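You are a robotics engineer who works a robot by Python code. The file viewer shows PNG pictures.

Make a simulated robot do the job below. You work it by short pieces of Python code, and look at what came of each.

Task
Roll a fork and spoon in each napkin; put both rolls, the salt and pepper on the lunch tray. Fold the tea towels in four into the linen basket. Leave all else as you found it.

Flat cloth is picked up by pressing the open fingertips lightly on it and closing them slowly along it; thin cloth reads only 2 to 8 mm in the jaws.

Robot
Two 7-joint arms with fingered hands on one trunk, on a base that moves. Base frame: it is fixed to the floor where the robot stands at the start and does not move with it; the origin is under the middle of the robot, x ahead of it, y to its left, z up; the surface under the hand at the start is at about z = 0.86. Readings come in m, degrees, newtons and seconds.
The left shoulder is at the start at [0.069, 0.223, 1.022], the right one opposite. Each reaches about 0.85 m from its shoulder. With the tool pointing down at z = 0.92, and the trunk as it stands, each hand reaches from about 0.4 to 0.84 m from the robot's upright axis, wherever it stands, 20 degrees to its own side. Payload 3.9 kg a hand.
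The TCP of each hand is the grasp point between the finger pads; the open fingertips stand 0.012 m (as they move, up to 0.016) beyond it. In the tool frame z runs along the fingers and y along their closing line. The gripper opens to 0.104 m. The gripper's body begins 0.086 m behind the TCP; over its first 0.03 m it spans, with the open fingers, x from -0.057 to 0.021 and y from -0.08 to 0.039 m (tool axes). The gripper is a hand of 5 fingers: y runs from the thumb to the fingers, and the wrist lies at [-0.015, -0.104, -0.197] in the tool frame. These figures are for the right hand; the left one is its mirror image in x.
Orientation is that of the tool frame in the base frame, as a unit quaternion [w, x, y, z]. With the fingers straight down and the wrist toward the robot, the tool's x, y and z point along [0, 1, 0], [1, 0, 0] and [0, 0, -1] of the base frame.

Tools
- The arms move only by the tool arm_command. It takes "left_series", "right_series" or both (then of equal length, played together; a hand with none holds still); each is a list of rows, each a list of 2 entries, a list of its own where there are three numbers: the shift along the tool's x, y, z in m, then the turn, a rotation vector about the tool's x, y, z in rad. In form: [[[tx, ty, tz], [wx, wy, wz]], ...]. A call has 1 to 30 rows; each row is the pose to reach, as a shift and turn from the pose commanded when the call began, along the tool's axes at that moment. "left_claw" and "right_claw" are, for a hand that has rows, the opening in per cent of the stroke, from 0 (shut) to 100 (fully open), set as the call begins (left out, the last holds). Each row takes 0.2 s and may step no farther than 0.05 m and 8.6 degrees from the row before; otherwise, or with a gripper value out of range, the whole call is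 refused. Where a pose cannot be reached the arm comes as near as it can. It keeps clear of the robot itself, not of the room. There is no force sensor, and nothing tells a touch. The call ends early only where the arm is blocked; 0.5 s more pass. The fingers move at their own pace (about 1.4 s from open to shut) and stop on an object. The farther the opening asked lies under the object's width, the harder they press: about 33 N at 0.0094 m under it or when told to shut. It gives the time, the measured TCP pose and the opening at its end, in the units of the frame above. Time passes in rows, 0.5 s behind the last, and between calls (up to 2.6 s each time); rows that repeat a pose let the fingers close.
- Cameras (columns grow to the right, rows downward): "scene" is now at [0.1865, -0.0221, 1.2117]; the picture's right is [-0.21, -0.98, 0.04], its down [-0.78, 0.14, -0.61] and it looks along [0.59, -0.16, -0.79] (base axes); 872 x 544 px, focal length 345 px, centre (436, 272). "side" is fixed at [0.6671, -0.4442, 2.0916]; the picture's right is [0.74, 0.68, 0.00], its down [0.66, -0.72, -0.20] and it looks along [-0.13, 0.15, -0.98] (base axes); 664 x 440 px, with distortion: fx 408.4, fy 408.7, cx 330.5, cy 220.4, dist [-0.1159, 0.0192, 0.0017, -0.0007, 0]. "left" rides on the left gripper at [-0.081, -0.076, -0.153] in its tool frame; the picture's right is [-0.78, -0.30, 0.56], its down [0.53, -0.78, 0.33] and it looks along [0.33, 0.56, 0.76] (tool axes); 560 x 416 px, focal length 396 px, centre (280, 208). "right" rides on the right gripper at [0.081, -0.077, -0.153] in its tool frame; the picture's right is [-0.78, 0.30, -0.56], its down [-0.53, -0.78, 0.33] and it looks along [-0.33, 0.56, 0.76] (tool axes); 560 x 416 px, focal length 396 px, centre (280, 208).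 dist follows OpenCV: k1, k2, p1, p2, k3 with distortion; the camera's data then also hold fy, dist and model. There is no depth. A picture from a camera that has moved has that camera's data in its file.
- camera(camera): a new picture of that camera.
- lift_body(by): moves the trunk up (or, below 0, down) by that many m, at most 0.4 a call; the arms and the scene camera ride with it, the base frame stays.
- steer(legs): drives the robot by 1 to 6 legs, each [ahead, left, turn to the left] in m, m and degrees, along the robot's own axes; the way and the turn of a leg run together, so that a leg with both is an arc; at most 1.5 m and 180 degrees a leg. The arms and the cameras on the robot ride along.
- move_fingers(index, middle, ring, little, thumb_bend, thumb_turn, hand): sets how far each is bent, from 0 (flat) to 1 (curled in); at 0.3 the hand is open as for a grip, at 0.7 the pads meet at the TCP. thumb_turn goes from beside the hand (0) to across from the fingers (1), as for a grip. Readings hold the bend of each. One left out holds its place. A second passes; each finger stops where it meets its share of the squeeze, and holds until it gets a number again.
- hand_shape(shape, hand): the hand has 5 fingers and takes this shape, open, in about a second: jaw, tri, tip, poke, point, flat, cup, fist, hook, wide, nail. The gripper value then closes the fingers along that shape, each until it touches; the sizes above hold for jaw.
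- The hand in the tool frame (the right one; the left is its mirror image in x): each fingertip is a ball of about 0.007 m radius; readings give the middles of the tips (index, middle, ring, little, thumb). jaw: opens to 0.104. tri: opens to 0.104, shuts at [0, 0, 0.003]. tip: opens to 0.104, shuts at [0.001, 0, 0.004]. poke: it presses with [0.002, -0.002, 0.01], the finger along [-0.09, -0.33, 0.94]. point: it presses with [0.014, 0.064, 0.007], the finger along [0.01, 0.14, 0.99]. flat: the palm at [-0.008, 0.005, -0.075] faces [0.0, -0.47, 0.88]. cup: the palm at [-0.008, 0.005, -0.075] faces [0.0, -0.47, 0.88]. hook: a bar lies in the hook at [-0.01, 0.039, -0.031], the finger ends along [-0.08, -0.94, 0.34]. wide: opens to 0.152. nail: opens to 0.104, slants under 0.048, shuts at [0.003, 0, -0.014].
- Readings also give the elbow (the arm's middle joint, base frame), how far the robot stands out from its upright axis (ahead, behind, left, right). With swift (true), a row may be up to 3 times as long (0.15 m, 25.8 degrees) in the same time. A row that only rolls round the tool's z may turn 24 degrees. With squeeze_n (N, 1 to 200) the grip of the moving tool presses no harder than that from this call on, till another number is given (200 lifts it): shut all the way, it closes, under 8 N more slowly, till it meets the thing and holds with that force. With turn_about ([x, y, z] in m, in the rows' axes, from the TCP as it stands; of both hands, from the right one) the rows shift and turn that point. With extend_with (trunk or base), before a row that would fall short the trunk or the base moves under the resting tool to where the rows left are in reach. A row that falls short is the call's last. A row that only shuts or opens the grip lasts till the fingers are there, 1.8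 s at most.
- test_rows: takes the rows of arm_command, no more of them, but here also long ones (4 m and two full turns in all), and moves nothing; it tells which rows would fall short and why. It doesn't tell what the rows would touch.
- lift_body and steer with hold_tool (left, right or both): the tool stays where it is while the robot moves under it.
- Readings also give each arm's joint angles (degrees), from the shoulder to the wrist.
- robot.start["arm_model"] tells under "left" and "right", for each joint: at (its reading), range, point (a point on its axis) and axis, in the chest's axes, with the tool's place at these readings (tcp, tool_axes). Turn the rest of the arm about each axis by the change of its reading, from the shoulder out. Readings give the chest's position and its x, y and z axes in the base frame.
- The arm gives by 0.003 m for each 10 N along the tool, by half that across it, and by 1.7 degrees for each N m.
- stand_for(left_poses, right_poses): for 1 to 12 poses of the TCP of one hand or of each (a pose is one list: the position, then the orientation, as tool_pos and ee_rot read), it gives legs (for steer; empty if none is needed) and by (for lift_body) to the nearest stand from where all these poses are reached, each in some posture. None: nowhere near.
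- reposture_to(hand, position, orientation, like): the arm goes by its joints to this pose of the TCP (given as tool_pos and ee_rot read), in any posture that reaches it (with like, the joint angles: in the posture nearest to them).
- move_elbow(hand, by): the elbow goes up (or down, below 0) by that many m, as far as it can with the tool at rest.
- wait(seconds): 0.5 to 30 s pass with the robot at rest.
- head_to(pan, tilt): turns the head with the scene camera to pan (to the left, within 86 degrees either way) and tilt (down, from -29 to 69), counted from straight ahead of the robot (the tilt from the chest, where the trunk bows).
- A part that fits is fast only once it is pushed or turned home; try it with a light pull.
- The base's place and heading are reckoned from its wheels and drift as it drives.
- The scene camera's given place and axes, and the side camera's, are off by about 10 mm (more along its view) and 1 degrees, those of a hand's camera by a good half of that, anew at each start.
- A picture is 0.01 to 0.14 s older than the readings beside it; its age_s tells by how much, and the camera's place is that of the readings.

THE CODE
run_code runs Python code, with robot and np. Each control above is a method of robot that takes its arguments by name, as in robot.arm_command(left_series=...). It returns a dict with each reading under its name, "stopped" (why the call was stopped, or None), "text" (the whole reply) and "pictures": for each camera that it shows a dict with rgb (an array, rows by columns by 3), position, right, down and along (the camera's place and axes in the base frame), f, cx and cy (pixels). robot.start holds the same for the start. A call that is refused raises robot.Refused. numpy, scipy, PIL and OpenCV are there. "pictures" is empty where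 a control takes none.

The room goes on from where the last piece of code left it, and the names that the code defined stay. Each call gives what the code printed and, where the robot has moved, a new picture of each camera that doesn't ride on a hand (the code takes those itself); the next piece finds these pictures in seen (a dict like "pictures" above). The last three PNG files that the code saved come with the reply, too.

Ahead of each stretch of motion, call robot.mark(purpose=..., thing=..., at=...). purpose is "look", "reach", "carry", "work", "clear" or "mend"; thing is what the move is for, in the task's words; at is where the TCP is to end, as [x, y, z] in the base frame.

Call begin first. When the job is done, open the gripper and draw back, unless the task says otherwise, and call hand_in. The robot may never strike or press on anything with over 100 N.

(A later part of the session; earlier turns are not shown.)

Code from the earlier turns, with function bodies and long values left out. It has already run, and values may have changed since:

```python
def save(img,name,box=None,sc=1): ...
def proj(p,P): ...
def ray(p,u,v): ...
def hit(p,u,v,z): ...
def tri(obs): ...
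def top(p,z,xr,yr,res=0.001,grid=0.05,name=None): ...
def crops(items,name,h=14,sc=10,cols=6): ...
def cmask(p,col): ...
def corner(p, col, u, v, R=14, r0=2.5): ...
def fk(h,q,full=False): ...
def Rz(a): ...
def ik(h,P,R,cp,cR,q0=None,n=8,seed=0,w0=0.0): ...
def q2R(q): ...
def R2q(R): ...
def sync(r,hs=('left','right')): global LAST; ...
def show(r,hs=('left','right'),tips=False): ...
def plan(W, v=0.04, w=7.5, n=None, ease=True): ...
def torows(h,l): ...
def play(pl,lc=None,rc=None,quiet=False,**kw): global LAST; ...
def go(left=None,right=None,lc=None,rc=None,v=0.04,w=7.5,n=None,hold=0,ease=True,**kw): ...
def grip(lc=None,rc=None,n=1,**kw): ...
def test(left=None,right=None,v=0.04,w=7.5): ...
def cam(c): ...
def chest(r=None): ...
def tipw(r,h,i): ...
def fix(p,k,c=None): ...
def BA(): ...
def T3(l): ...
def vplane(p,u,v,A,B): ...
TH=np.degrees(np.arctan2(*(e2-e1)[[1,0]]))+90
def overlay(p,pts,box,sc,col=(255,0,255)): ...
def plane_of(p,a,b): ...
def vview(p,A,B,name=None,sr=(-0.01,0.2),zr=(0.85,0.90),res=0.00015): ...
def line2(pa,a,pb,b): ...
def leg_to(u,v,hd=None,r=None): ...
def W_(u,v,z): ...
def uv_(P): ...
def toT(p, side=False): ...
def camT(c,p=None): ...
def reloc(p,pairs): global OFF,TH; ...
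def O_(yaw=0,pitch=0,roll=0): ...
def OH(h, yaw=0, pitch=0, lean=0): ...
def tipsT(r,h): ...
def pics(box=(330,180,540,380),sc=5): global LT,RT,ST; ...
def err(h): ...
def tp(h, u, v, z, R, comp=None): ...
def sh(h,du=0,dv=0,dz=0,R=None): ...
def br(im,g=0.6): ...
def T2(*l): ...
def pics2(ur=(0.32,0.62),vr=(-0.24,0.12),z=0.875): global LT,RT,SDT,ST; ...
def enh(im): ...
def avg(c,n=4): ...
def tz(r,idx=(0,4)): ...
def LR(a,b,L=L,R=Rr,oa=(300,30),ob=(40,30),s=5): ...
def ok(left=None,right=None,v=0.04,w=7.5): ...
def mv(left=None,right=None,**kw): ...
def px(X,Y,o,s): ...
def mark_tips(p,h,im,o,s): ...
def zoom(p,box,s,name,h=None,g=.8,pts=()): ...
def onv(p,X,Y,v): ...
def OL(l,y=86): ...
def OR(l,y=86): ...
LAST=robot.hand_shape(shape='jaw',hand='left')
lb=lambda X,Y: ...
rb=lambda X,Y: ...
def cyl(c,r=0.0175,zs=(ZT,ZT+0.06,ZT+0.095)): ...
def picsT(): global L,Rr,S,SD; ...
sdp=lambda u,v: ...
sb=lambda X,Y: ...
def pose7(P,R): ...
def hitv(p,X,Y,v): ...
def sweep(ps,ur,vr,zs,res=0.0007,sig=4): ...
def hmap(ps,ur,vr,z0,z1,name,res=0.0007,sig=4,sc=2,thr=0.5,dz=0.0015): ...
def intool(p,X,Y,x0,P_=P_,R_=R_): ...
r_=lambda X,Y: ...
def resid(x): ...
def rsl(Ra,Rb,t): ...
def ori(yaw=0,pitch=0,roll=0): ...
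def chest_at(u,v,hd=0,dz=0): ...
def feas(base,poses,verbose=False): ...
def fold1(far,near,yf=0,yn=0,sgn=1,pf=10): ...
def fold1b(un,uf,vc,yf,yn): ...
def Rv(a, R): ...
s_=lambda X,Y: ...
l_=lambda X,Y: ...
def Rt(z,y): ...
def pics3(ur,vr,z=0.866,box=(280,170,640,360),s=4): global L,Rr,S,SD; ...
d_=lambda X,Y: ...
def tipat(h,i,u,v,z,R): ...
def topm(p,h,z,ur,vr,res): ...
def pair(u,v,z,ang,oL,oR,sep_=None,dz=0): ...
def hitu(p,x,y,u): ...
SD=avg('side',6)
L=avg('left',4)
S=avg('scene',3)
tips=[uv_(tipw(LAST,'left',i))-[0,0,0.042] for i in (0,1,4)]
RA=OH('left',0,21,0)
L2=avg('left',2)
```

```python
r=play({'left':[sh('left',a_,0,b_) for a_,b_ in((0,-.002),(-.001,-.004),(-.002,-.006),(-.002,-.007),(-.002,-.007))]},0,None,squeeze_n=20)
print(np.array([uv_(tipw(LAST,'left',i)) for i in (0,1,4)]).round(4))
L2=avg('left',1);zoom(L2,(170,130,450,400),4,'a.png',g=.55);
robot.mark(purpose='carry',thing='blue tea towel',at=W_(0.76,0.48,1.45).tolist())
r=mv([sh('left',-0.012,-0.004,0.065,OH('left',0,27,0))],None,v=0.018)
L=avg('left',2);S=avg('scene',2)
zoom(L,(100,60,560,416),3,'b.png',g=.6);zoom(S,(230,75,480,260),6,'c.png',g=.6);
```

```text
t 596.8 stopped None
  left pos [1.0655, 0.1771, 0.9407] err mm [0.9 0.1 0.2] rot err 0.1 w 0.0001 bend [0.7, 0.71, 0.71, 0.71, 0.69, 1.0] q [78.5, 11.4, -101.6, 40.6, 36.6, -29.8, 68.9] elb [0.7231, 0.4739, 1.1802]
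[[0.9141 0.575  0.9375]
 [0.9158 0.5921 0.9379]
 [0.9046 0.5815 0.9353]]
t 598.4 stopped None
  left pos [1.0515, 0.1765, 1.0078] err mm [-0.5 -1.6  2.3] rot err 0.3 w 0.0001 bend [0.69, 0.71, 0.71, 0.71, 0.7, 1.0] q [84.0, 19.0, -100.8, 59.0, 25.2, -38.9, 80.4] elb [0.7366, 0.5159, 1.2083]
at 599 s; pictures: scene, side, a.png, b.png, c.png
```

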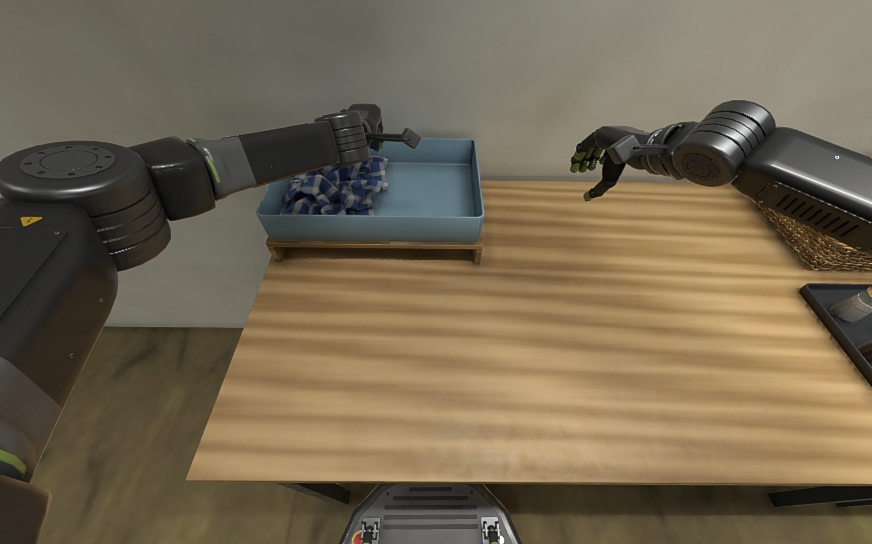

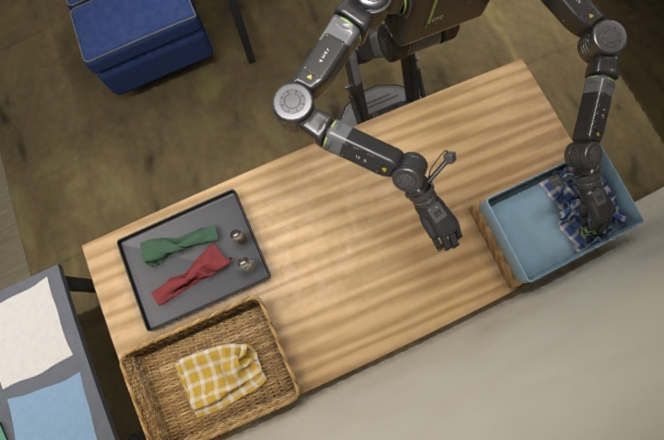

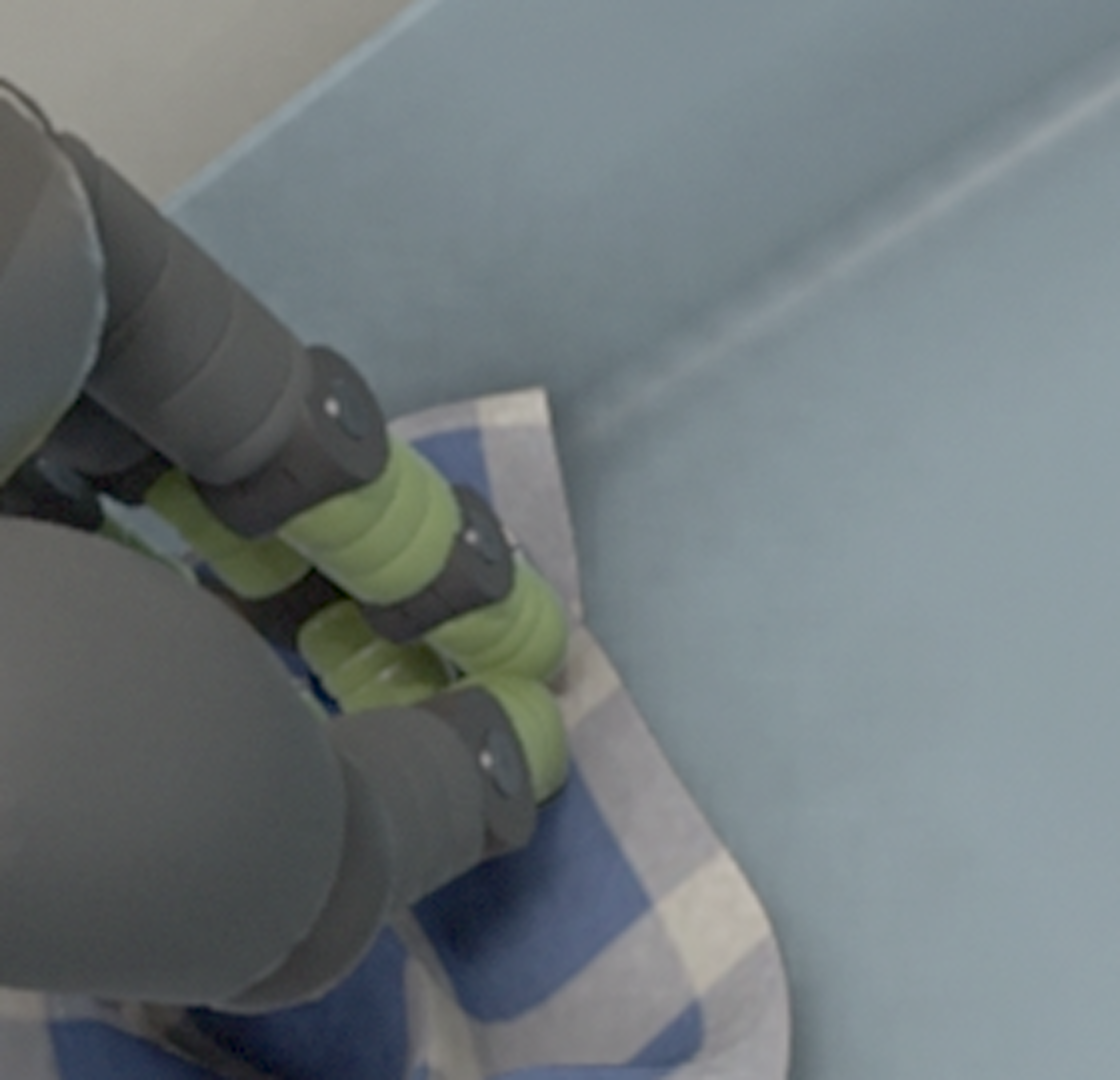

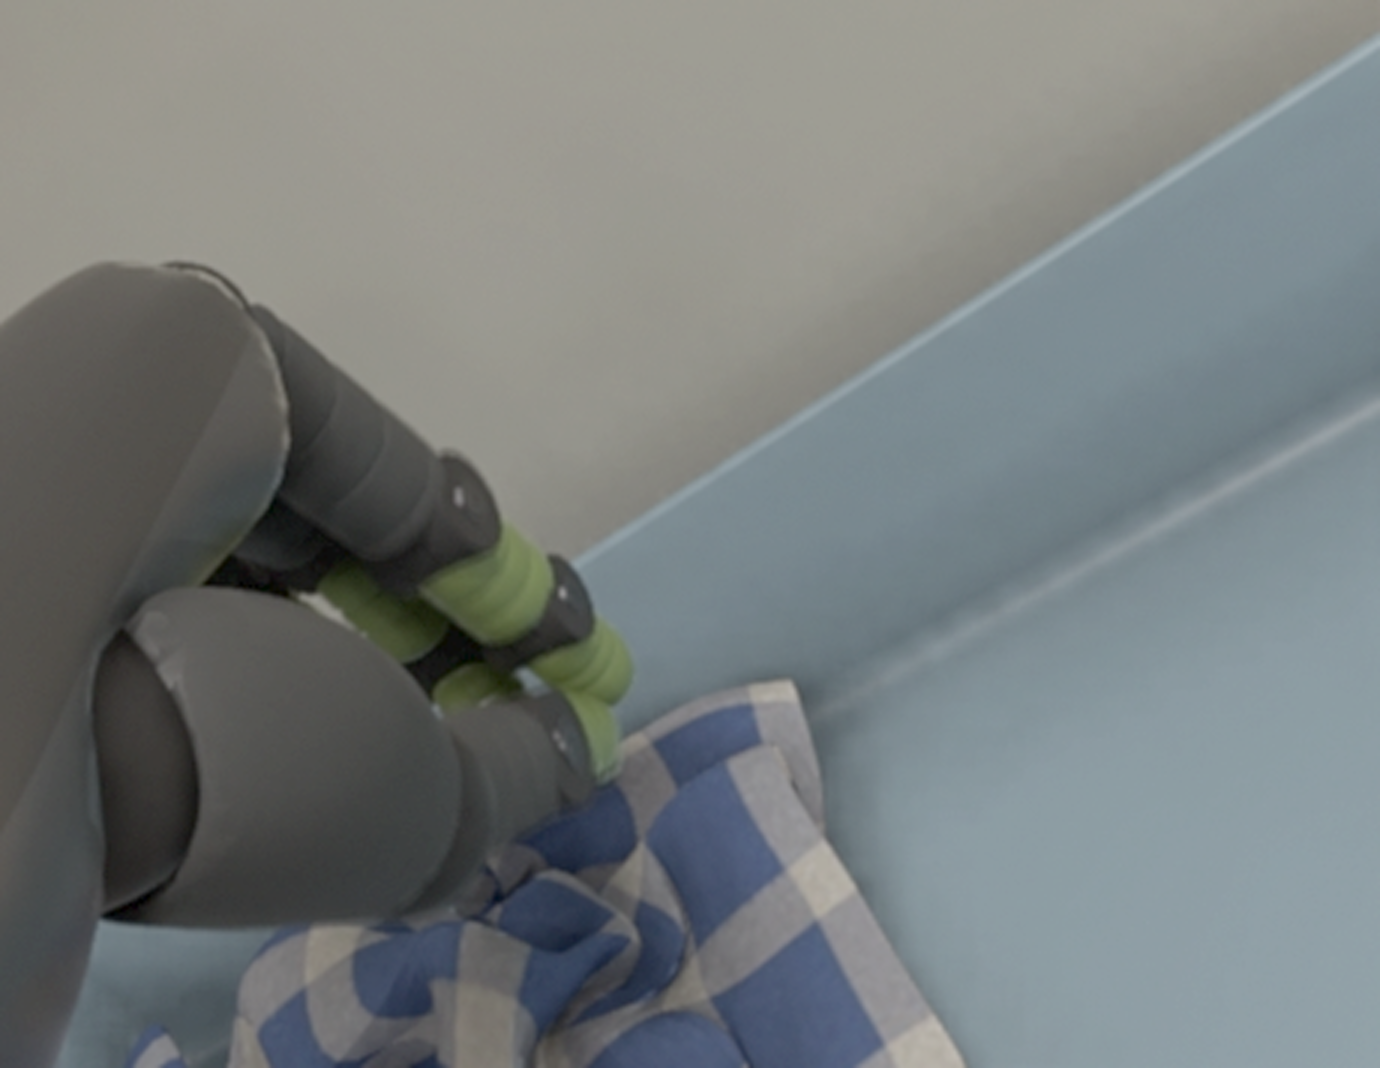

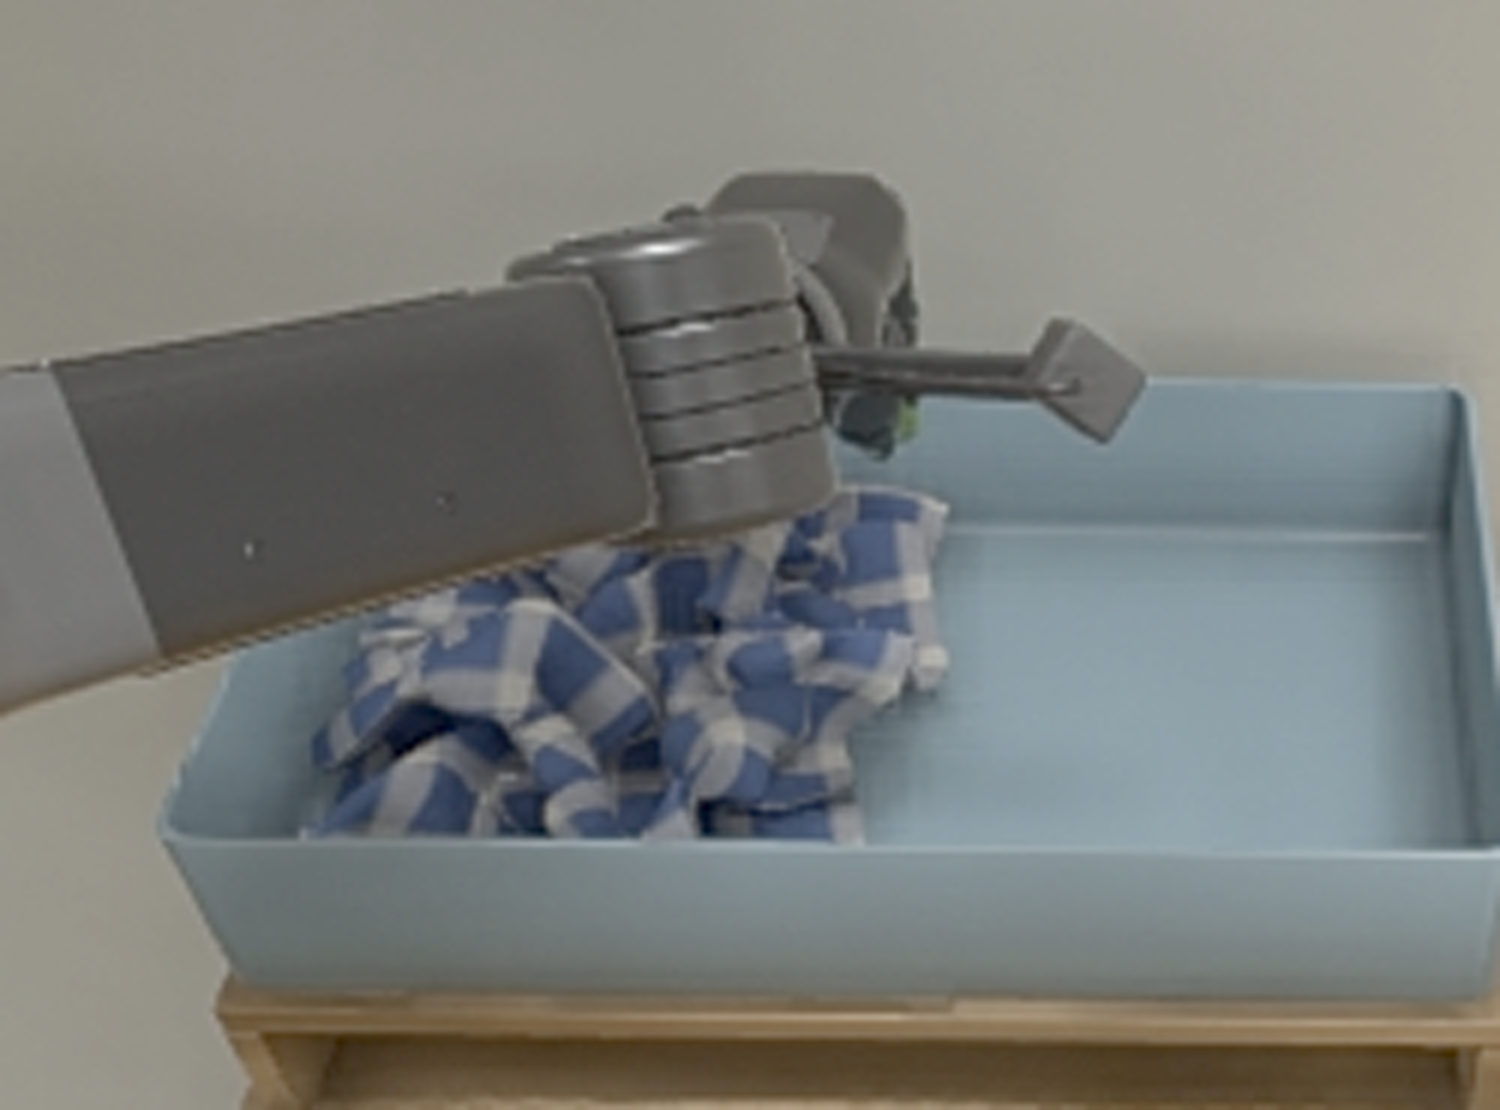

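```python
L=avg('left',4);S=avg('scene',5);SD=avg('side',4)
zoom(L,(250,240,420,400),7,'b.png',g=.55);zoom(S,(345,140,400,195),18,'c.png',g=.55);zoom(SD,(555,205,625,265),14,'a.png',g=.6);
T2((L,*px(793,680,(100,60),3)),(S,*px(948,505,(230,75),6)));T2((L,*px(635,742,(100,60),3)),(S,*px(845,490,(230,75),6)))
print([hit(L,*px(*q,(100,60),3),z).round(3) for q in((830,708),(1370,402)) for z in(0.92,0.925,0.93)],hit(L,*px(580,562,(100,60),3),0.99),hit(L,*px(1370,42,(100,60),3),0.99))
```

```text
[0.9351 0.5555 0.9555] [[1.9, 0.4], [-0.4, -0.3]]
[0.9455 0.5958 0.9536] [[0.0, 0.0], [-0.0, -0.0]]
[array([0.961, 0.563, 0.92 ]), array([0.956, 0.562, 0.925]), array([0.951, 0.56 , 0.93 ]), array([0.963, 0.438, 0.92 ]), array([0.958, 0.44 , 0.925]), array([0.953, 0.441, 0.93 ])] [0.96061618 0.58170677 0.99      ] [0.96312099 0.41465664 0.99      ]
at 602 s; pictures: b.png, c.png, a.png
```

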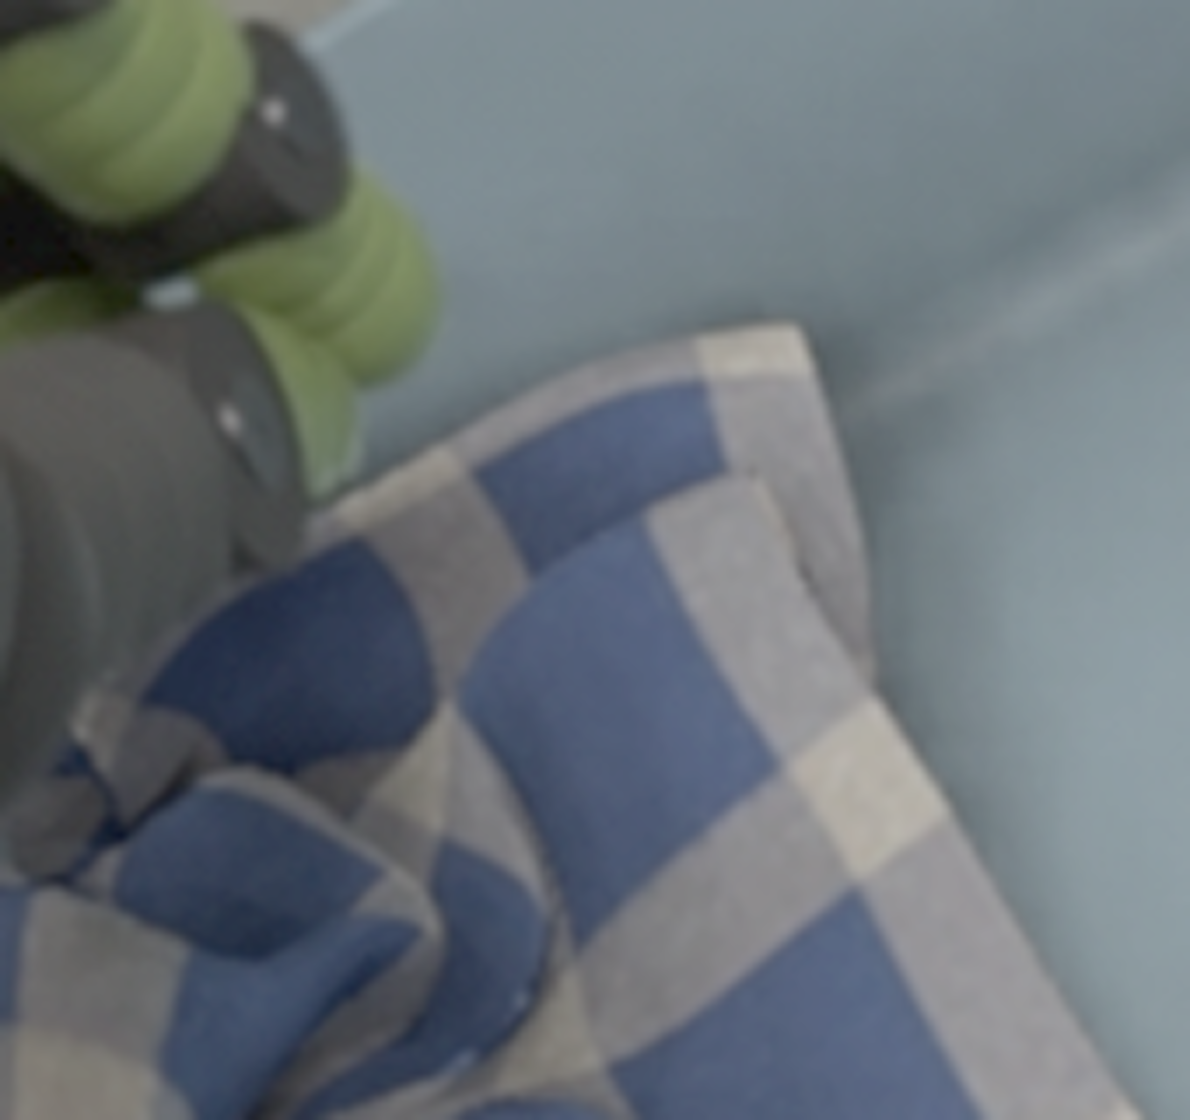

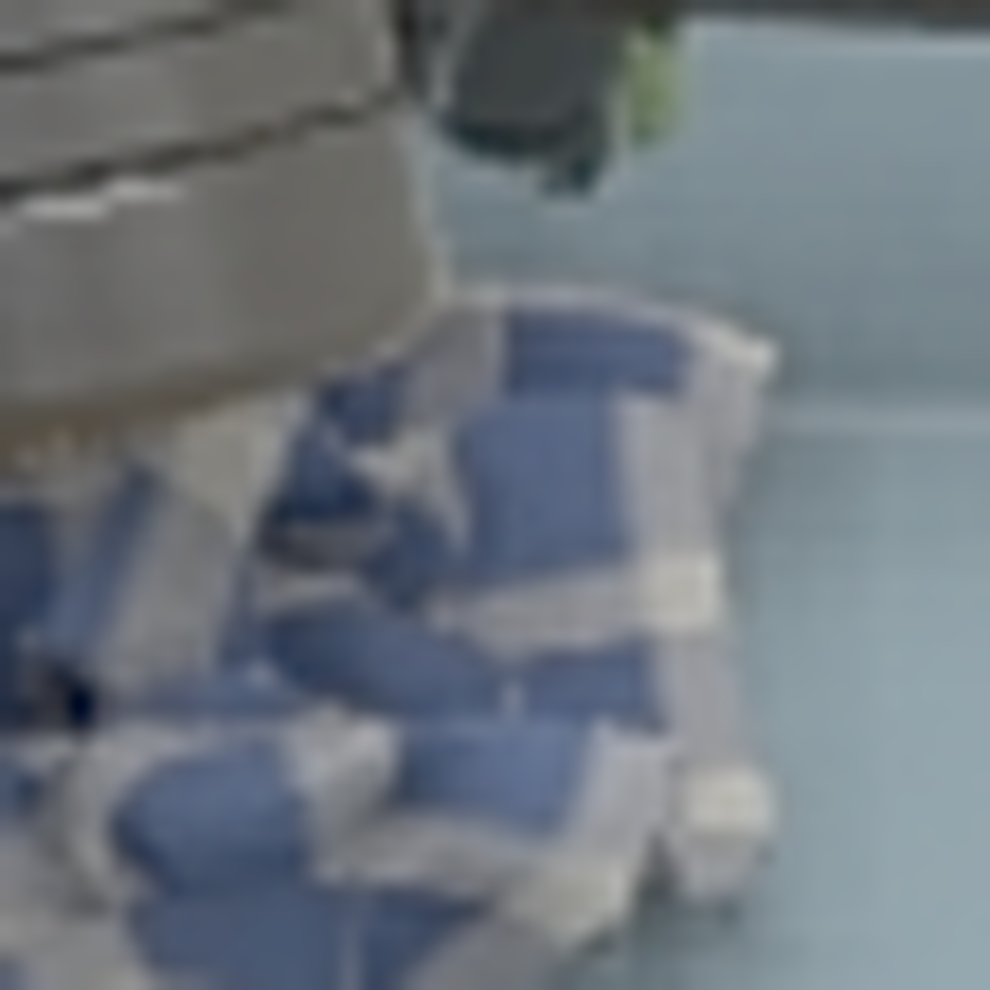

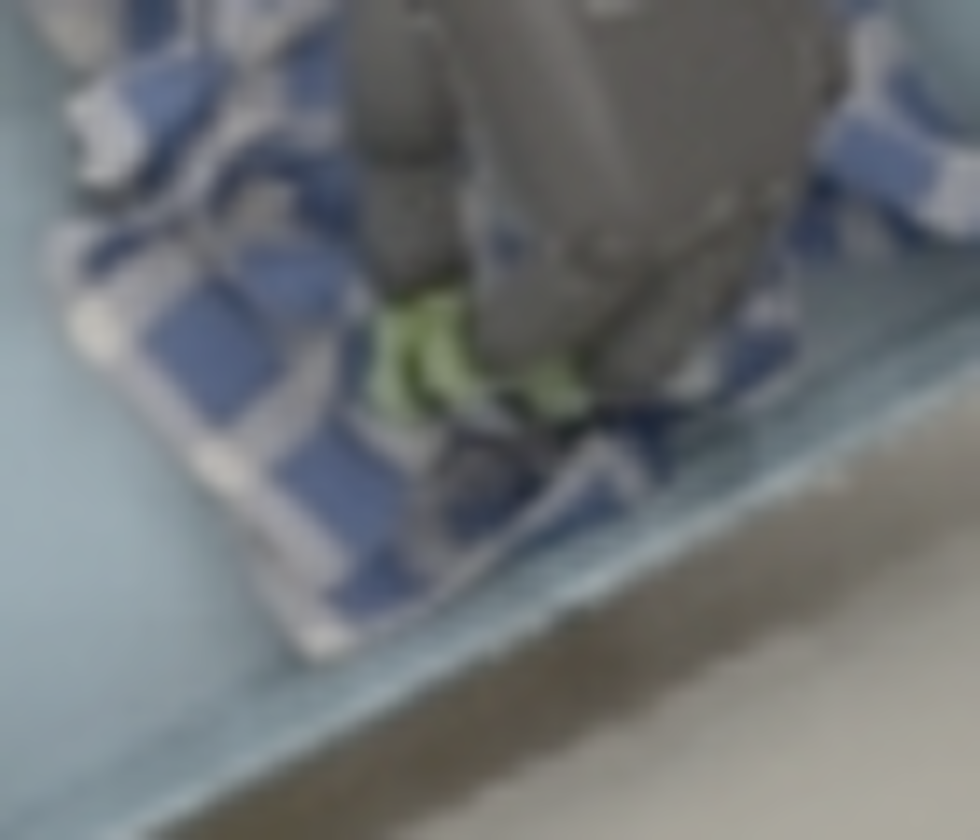

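```python
RA=OH('left',0,4,0)
robot.mark(purpose='mend',thing='edge of the blue tea towel',at=W_(0.886,0.581,0.935).tolist())
r=mv([(W_(0.888,0.581,0.98),OH('left',0,8,0)),(W_(0.886,0.581,0.95),RA),(W_(0.886,0.581,0.934),RA)],None,lc=42,v=[0.016,0.012,0.007],w=5,quiet=True)
print((Rz(-TH)@err('left')).round(4),np.array([uv_(tipw(LAST,'left',i)) for i in range(5)]).round(4))
L2=avg('left',2);zoom(L2,(170,130,450,400),4,'a.png','left',g=.55);
```

```text
[ 0.     -0.001   0.0046] [[0.9151 0.5733 0.9376]
 [0.9158 0.5918 0.9373]
 [0.9151 0.6079 0.94  ]
 [0.9161 0.6231 0.953 ]
 [0.8568 0.5806 0.9335]]
at 605 s; pictures: scene, side, a.png
```

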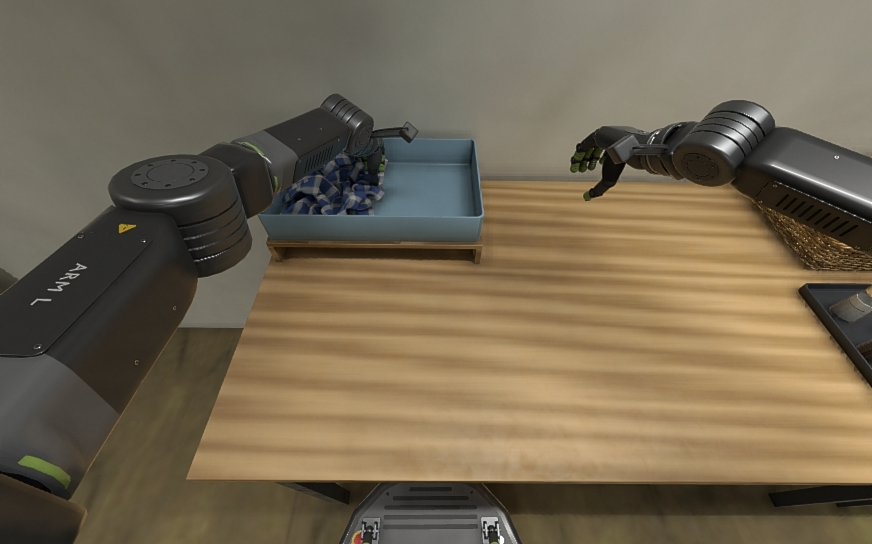

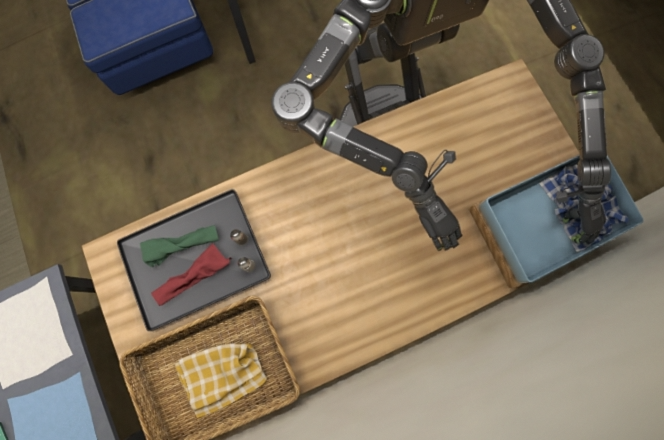

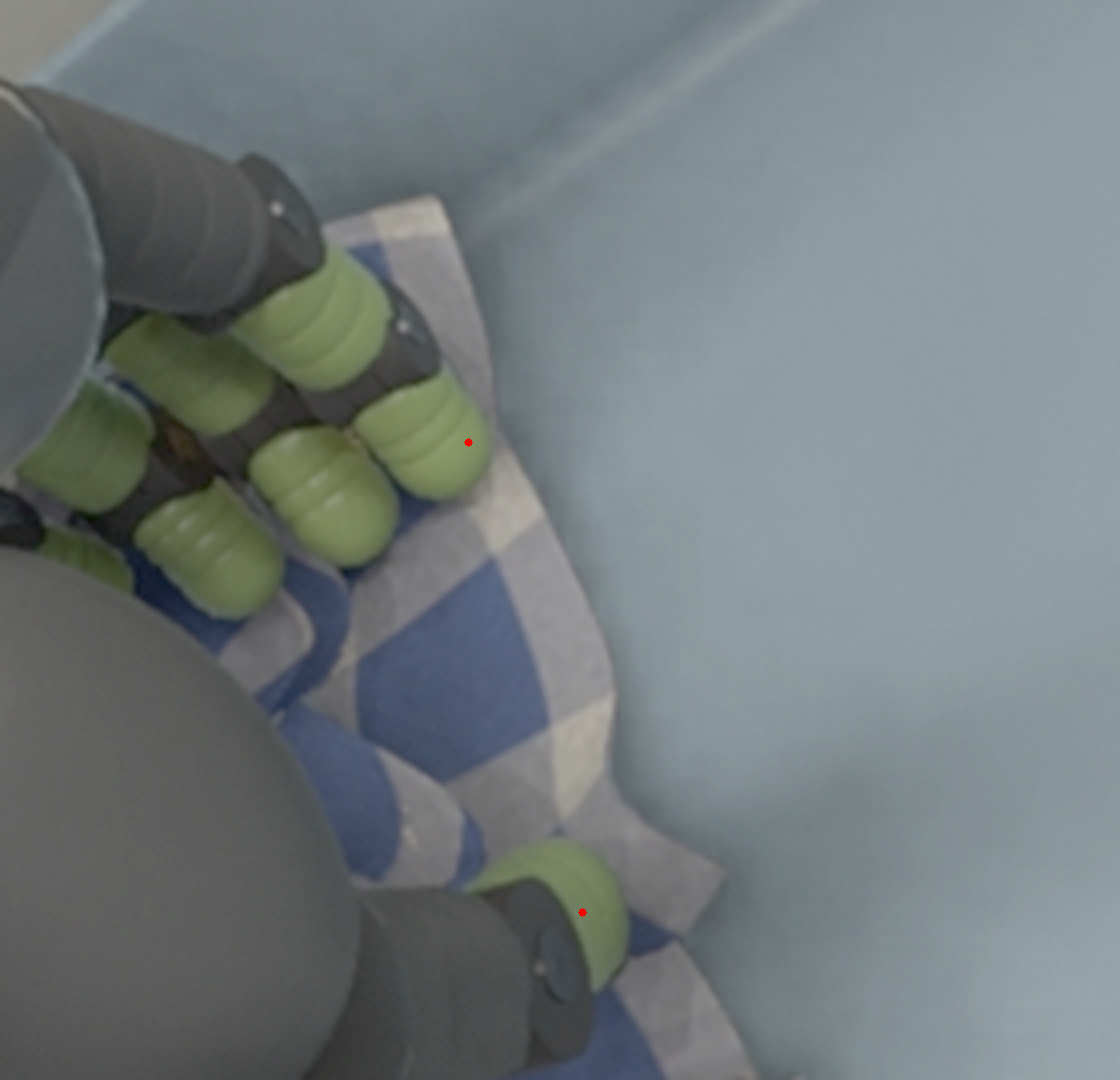

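```python
r=play({'left':[sh('left',-a_,0,b_) for a_,b_ in((.003,0),(.007,0),(.011,0.0005),(.014,.001),(.014,.003))]},0,None,squeeze_n=20)
print(np.array([uv_(tipw(LAST,'left',i)) for i in (0,1,4)]).round(4))
L2=avg('left',1);zoom(L2,(170,130,450,400),4,'a.png',g=.55);
```

```text
t 606.4 stopped None
  left pos [1.0294, 0.1923, 0.9385] err mm [ 0.2 -1.   1.5] rot err 0.2 w 0.0091 bend [0.67, 0.67, 0.68, 0.68, 0.65, 1.0] q [82.6, 11.0, -101.4, 39.6, 67.8, -41.7, 43.0] elb [0.7226, 0.4715, 1.1998]
[[0.883  0.5742 0.9337]
 [0.8821 0.5909 0.935 ]
 [0.859  0.5805 0.9342]]
at 607 s; pictures: scene, side, a.png
```

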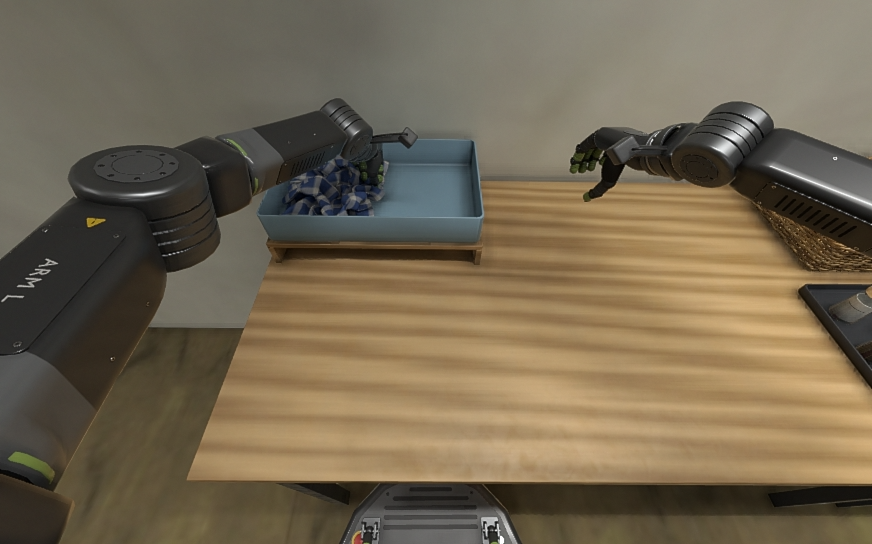

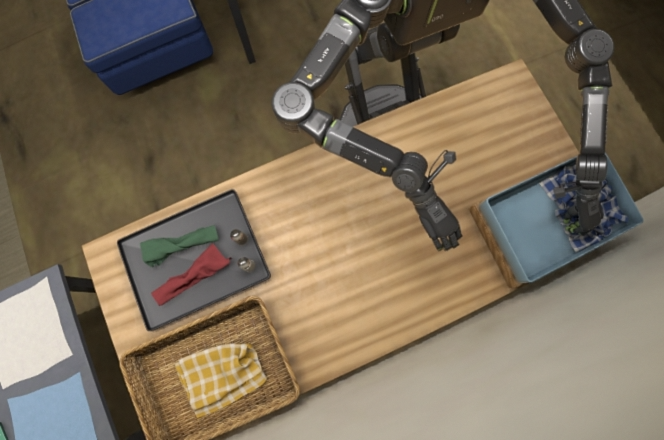

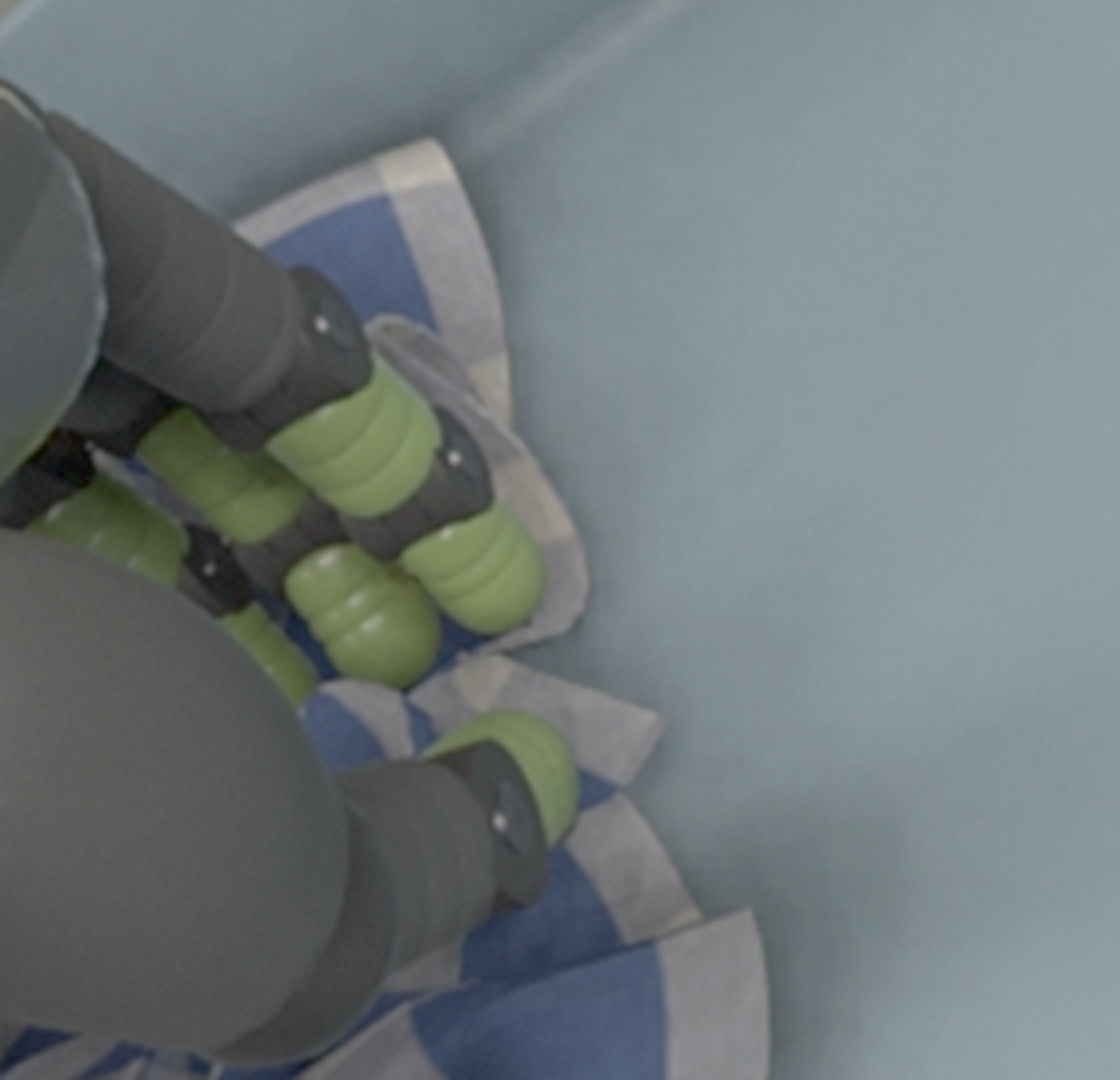

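```python
L2=avg('left',3);zoom(L2,(200,200,400,380),6,'a.png',g=.5);
```

```text
at 608 s; pictures: a.png
```

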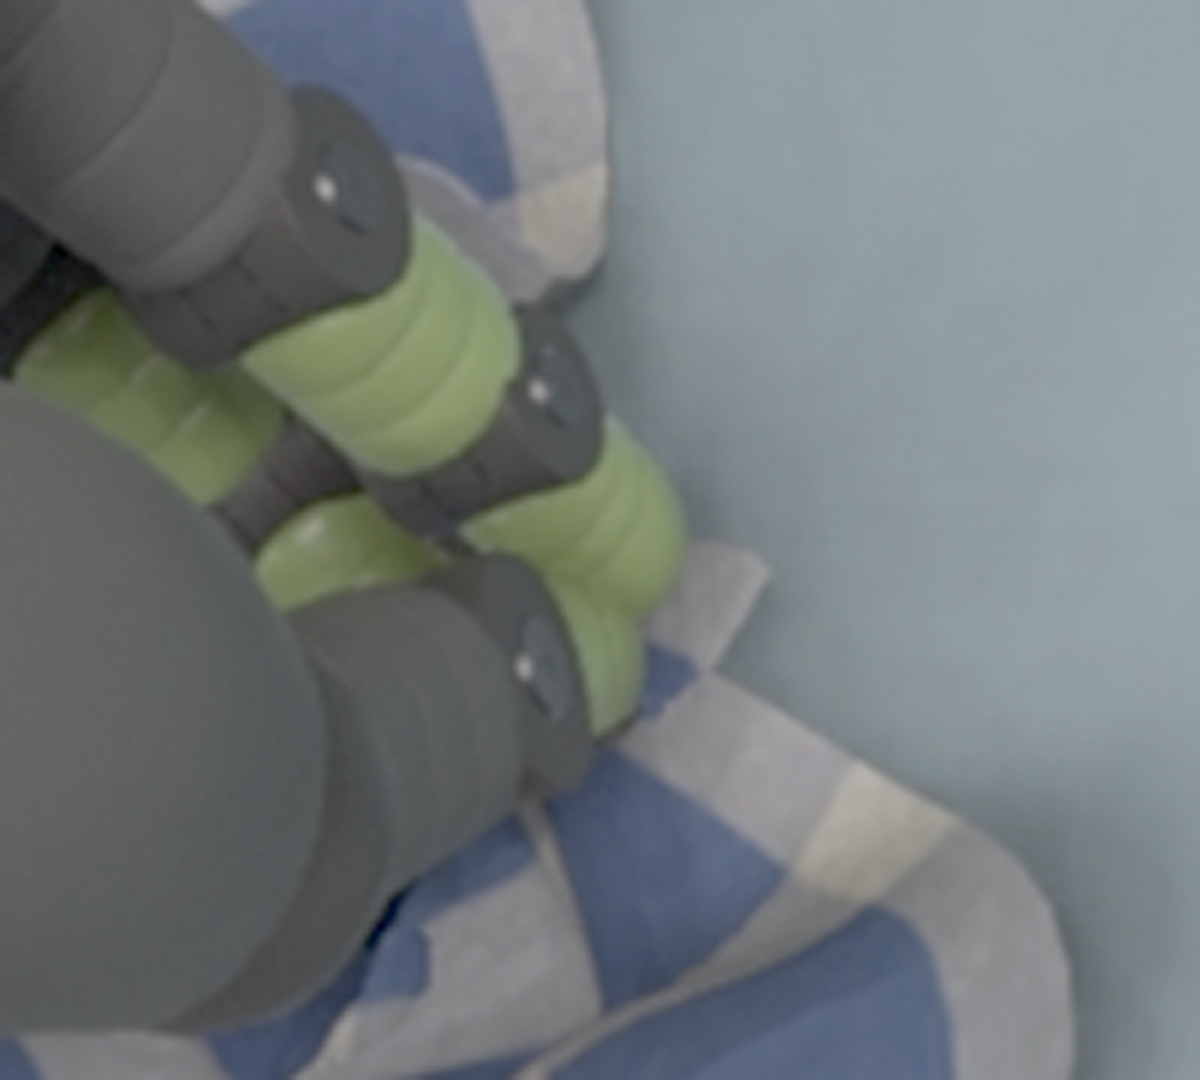

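```python
r=mv([sh('left',-0.004,0,0.035,OH('left',0,8,0))],None,v=0.012)
L2=avg('left',2);zoom(L2,(150,130,480,416),3.6,'a.png',g=.5);S=avg('scene',3);zoom(S,(280,115,430,225),9,'c.png',g=.55);SD=avg('side',3);zoom(SD,(520,135,660,270),8,'b.png',g=.6);
```

```text
t 608.8 stopped None
  left pos [1.026, 0.1945, 0.9745] err mm [ 0.5 -0.4  2.5] rot err 0.3 w 0.0 bend [0.71, 0.71, 0.72, 0.72, 0.7, 1.0] q [86.2, 16.2, -102.4, 51.4, 60.2, -43.2, 53.2] elb [0.7358, 0.499, 1.2229]
at 609 s; pictures: scene, side, a.png, c.png, b.png
```

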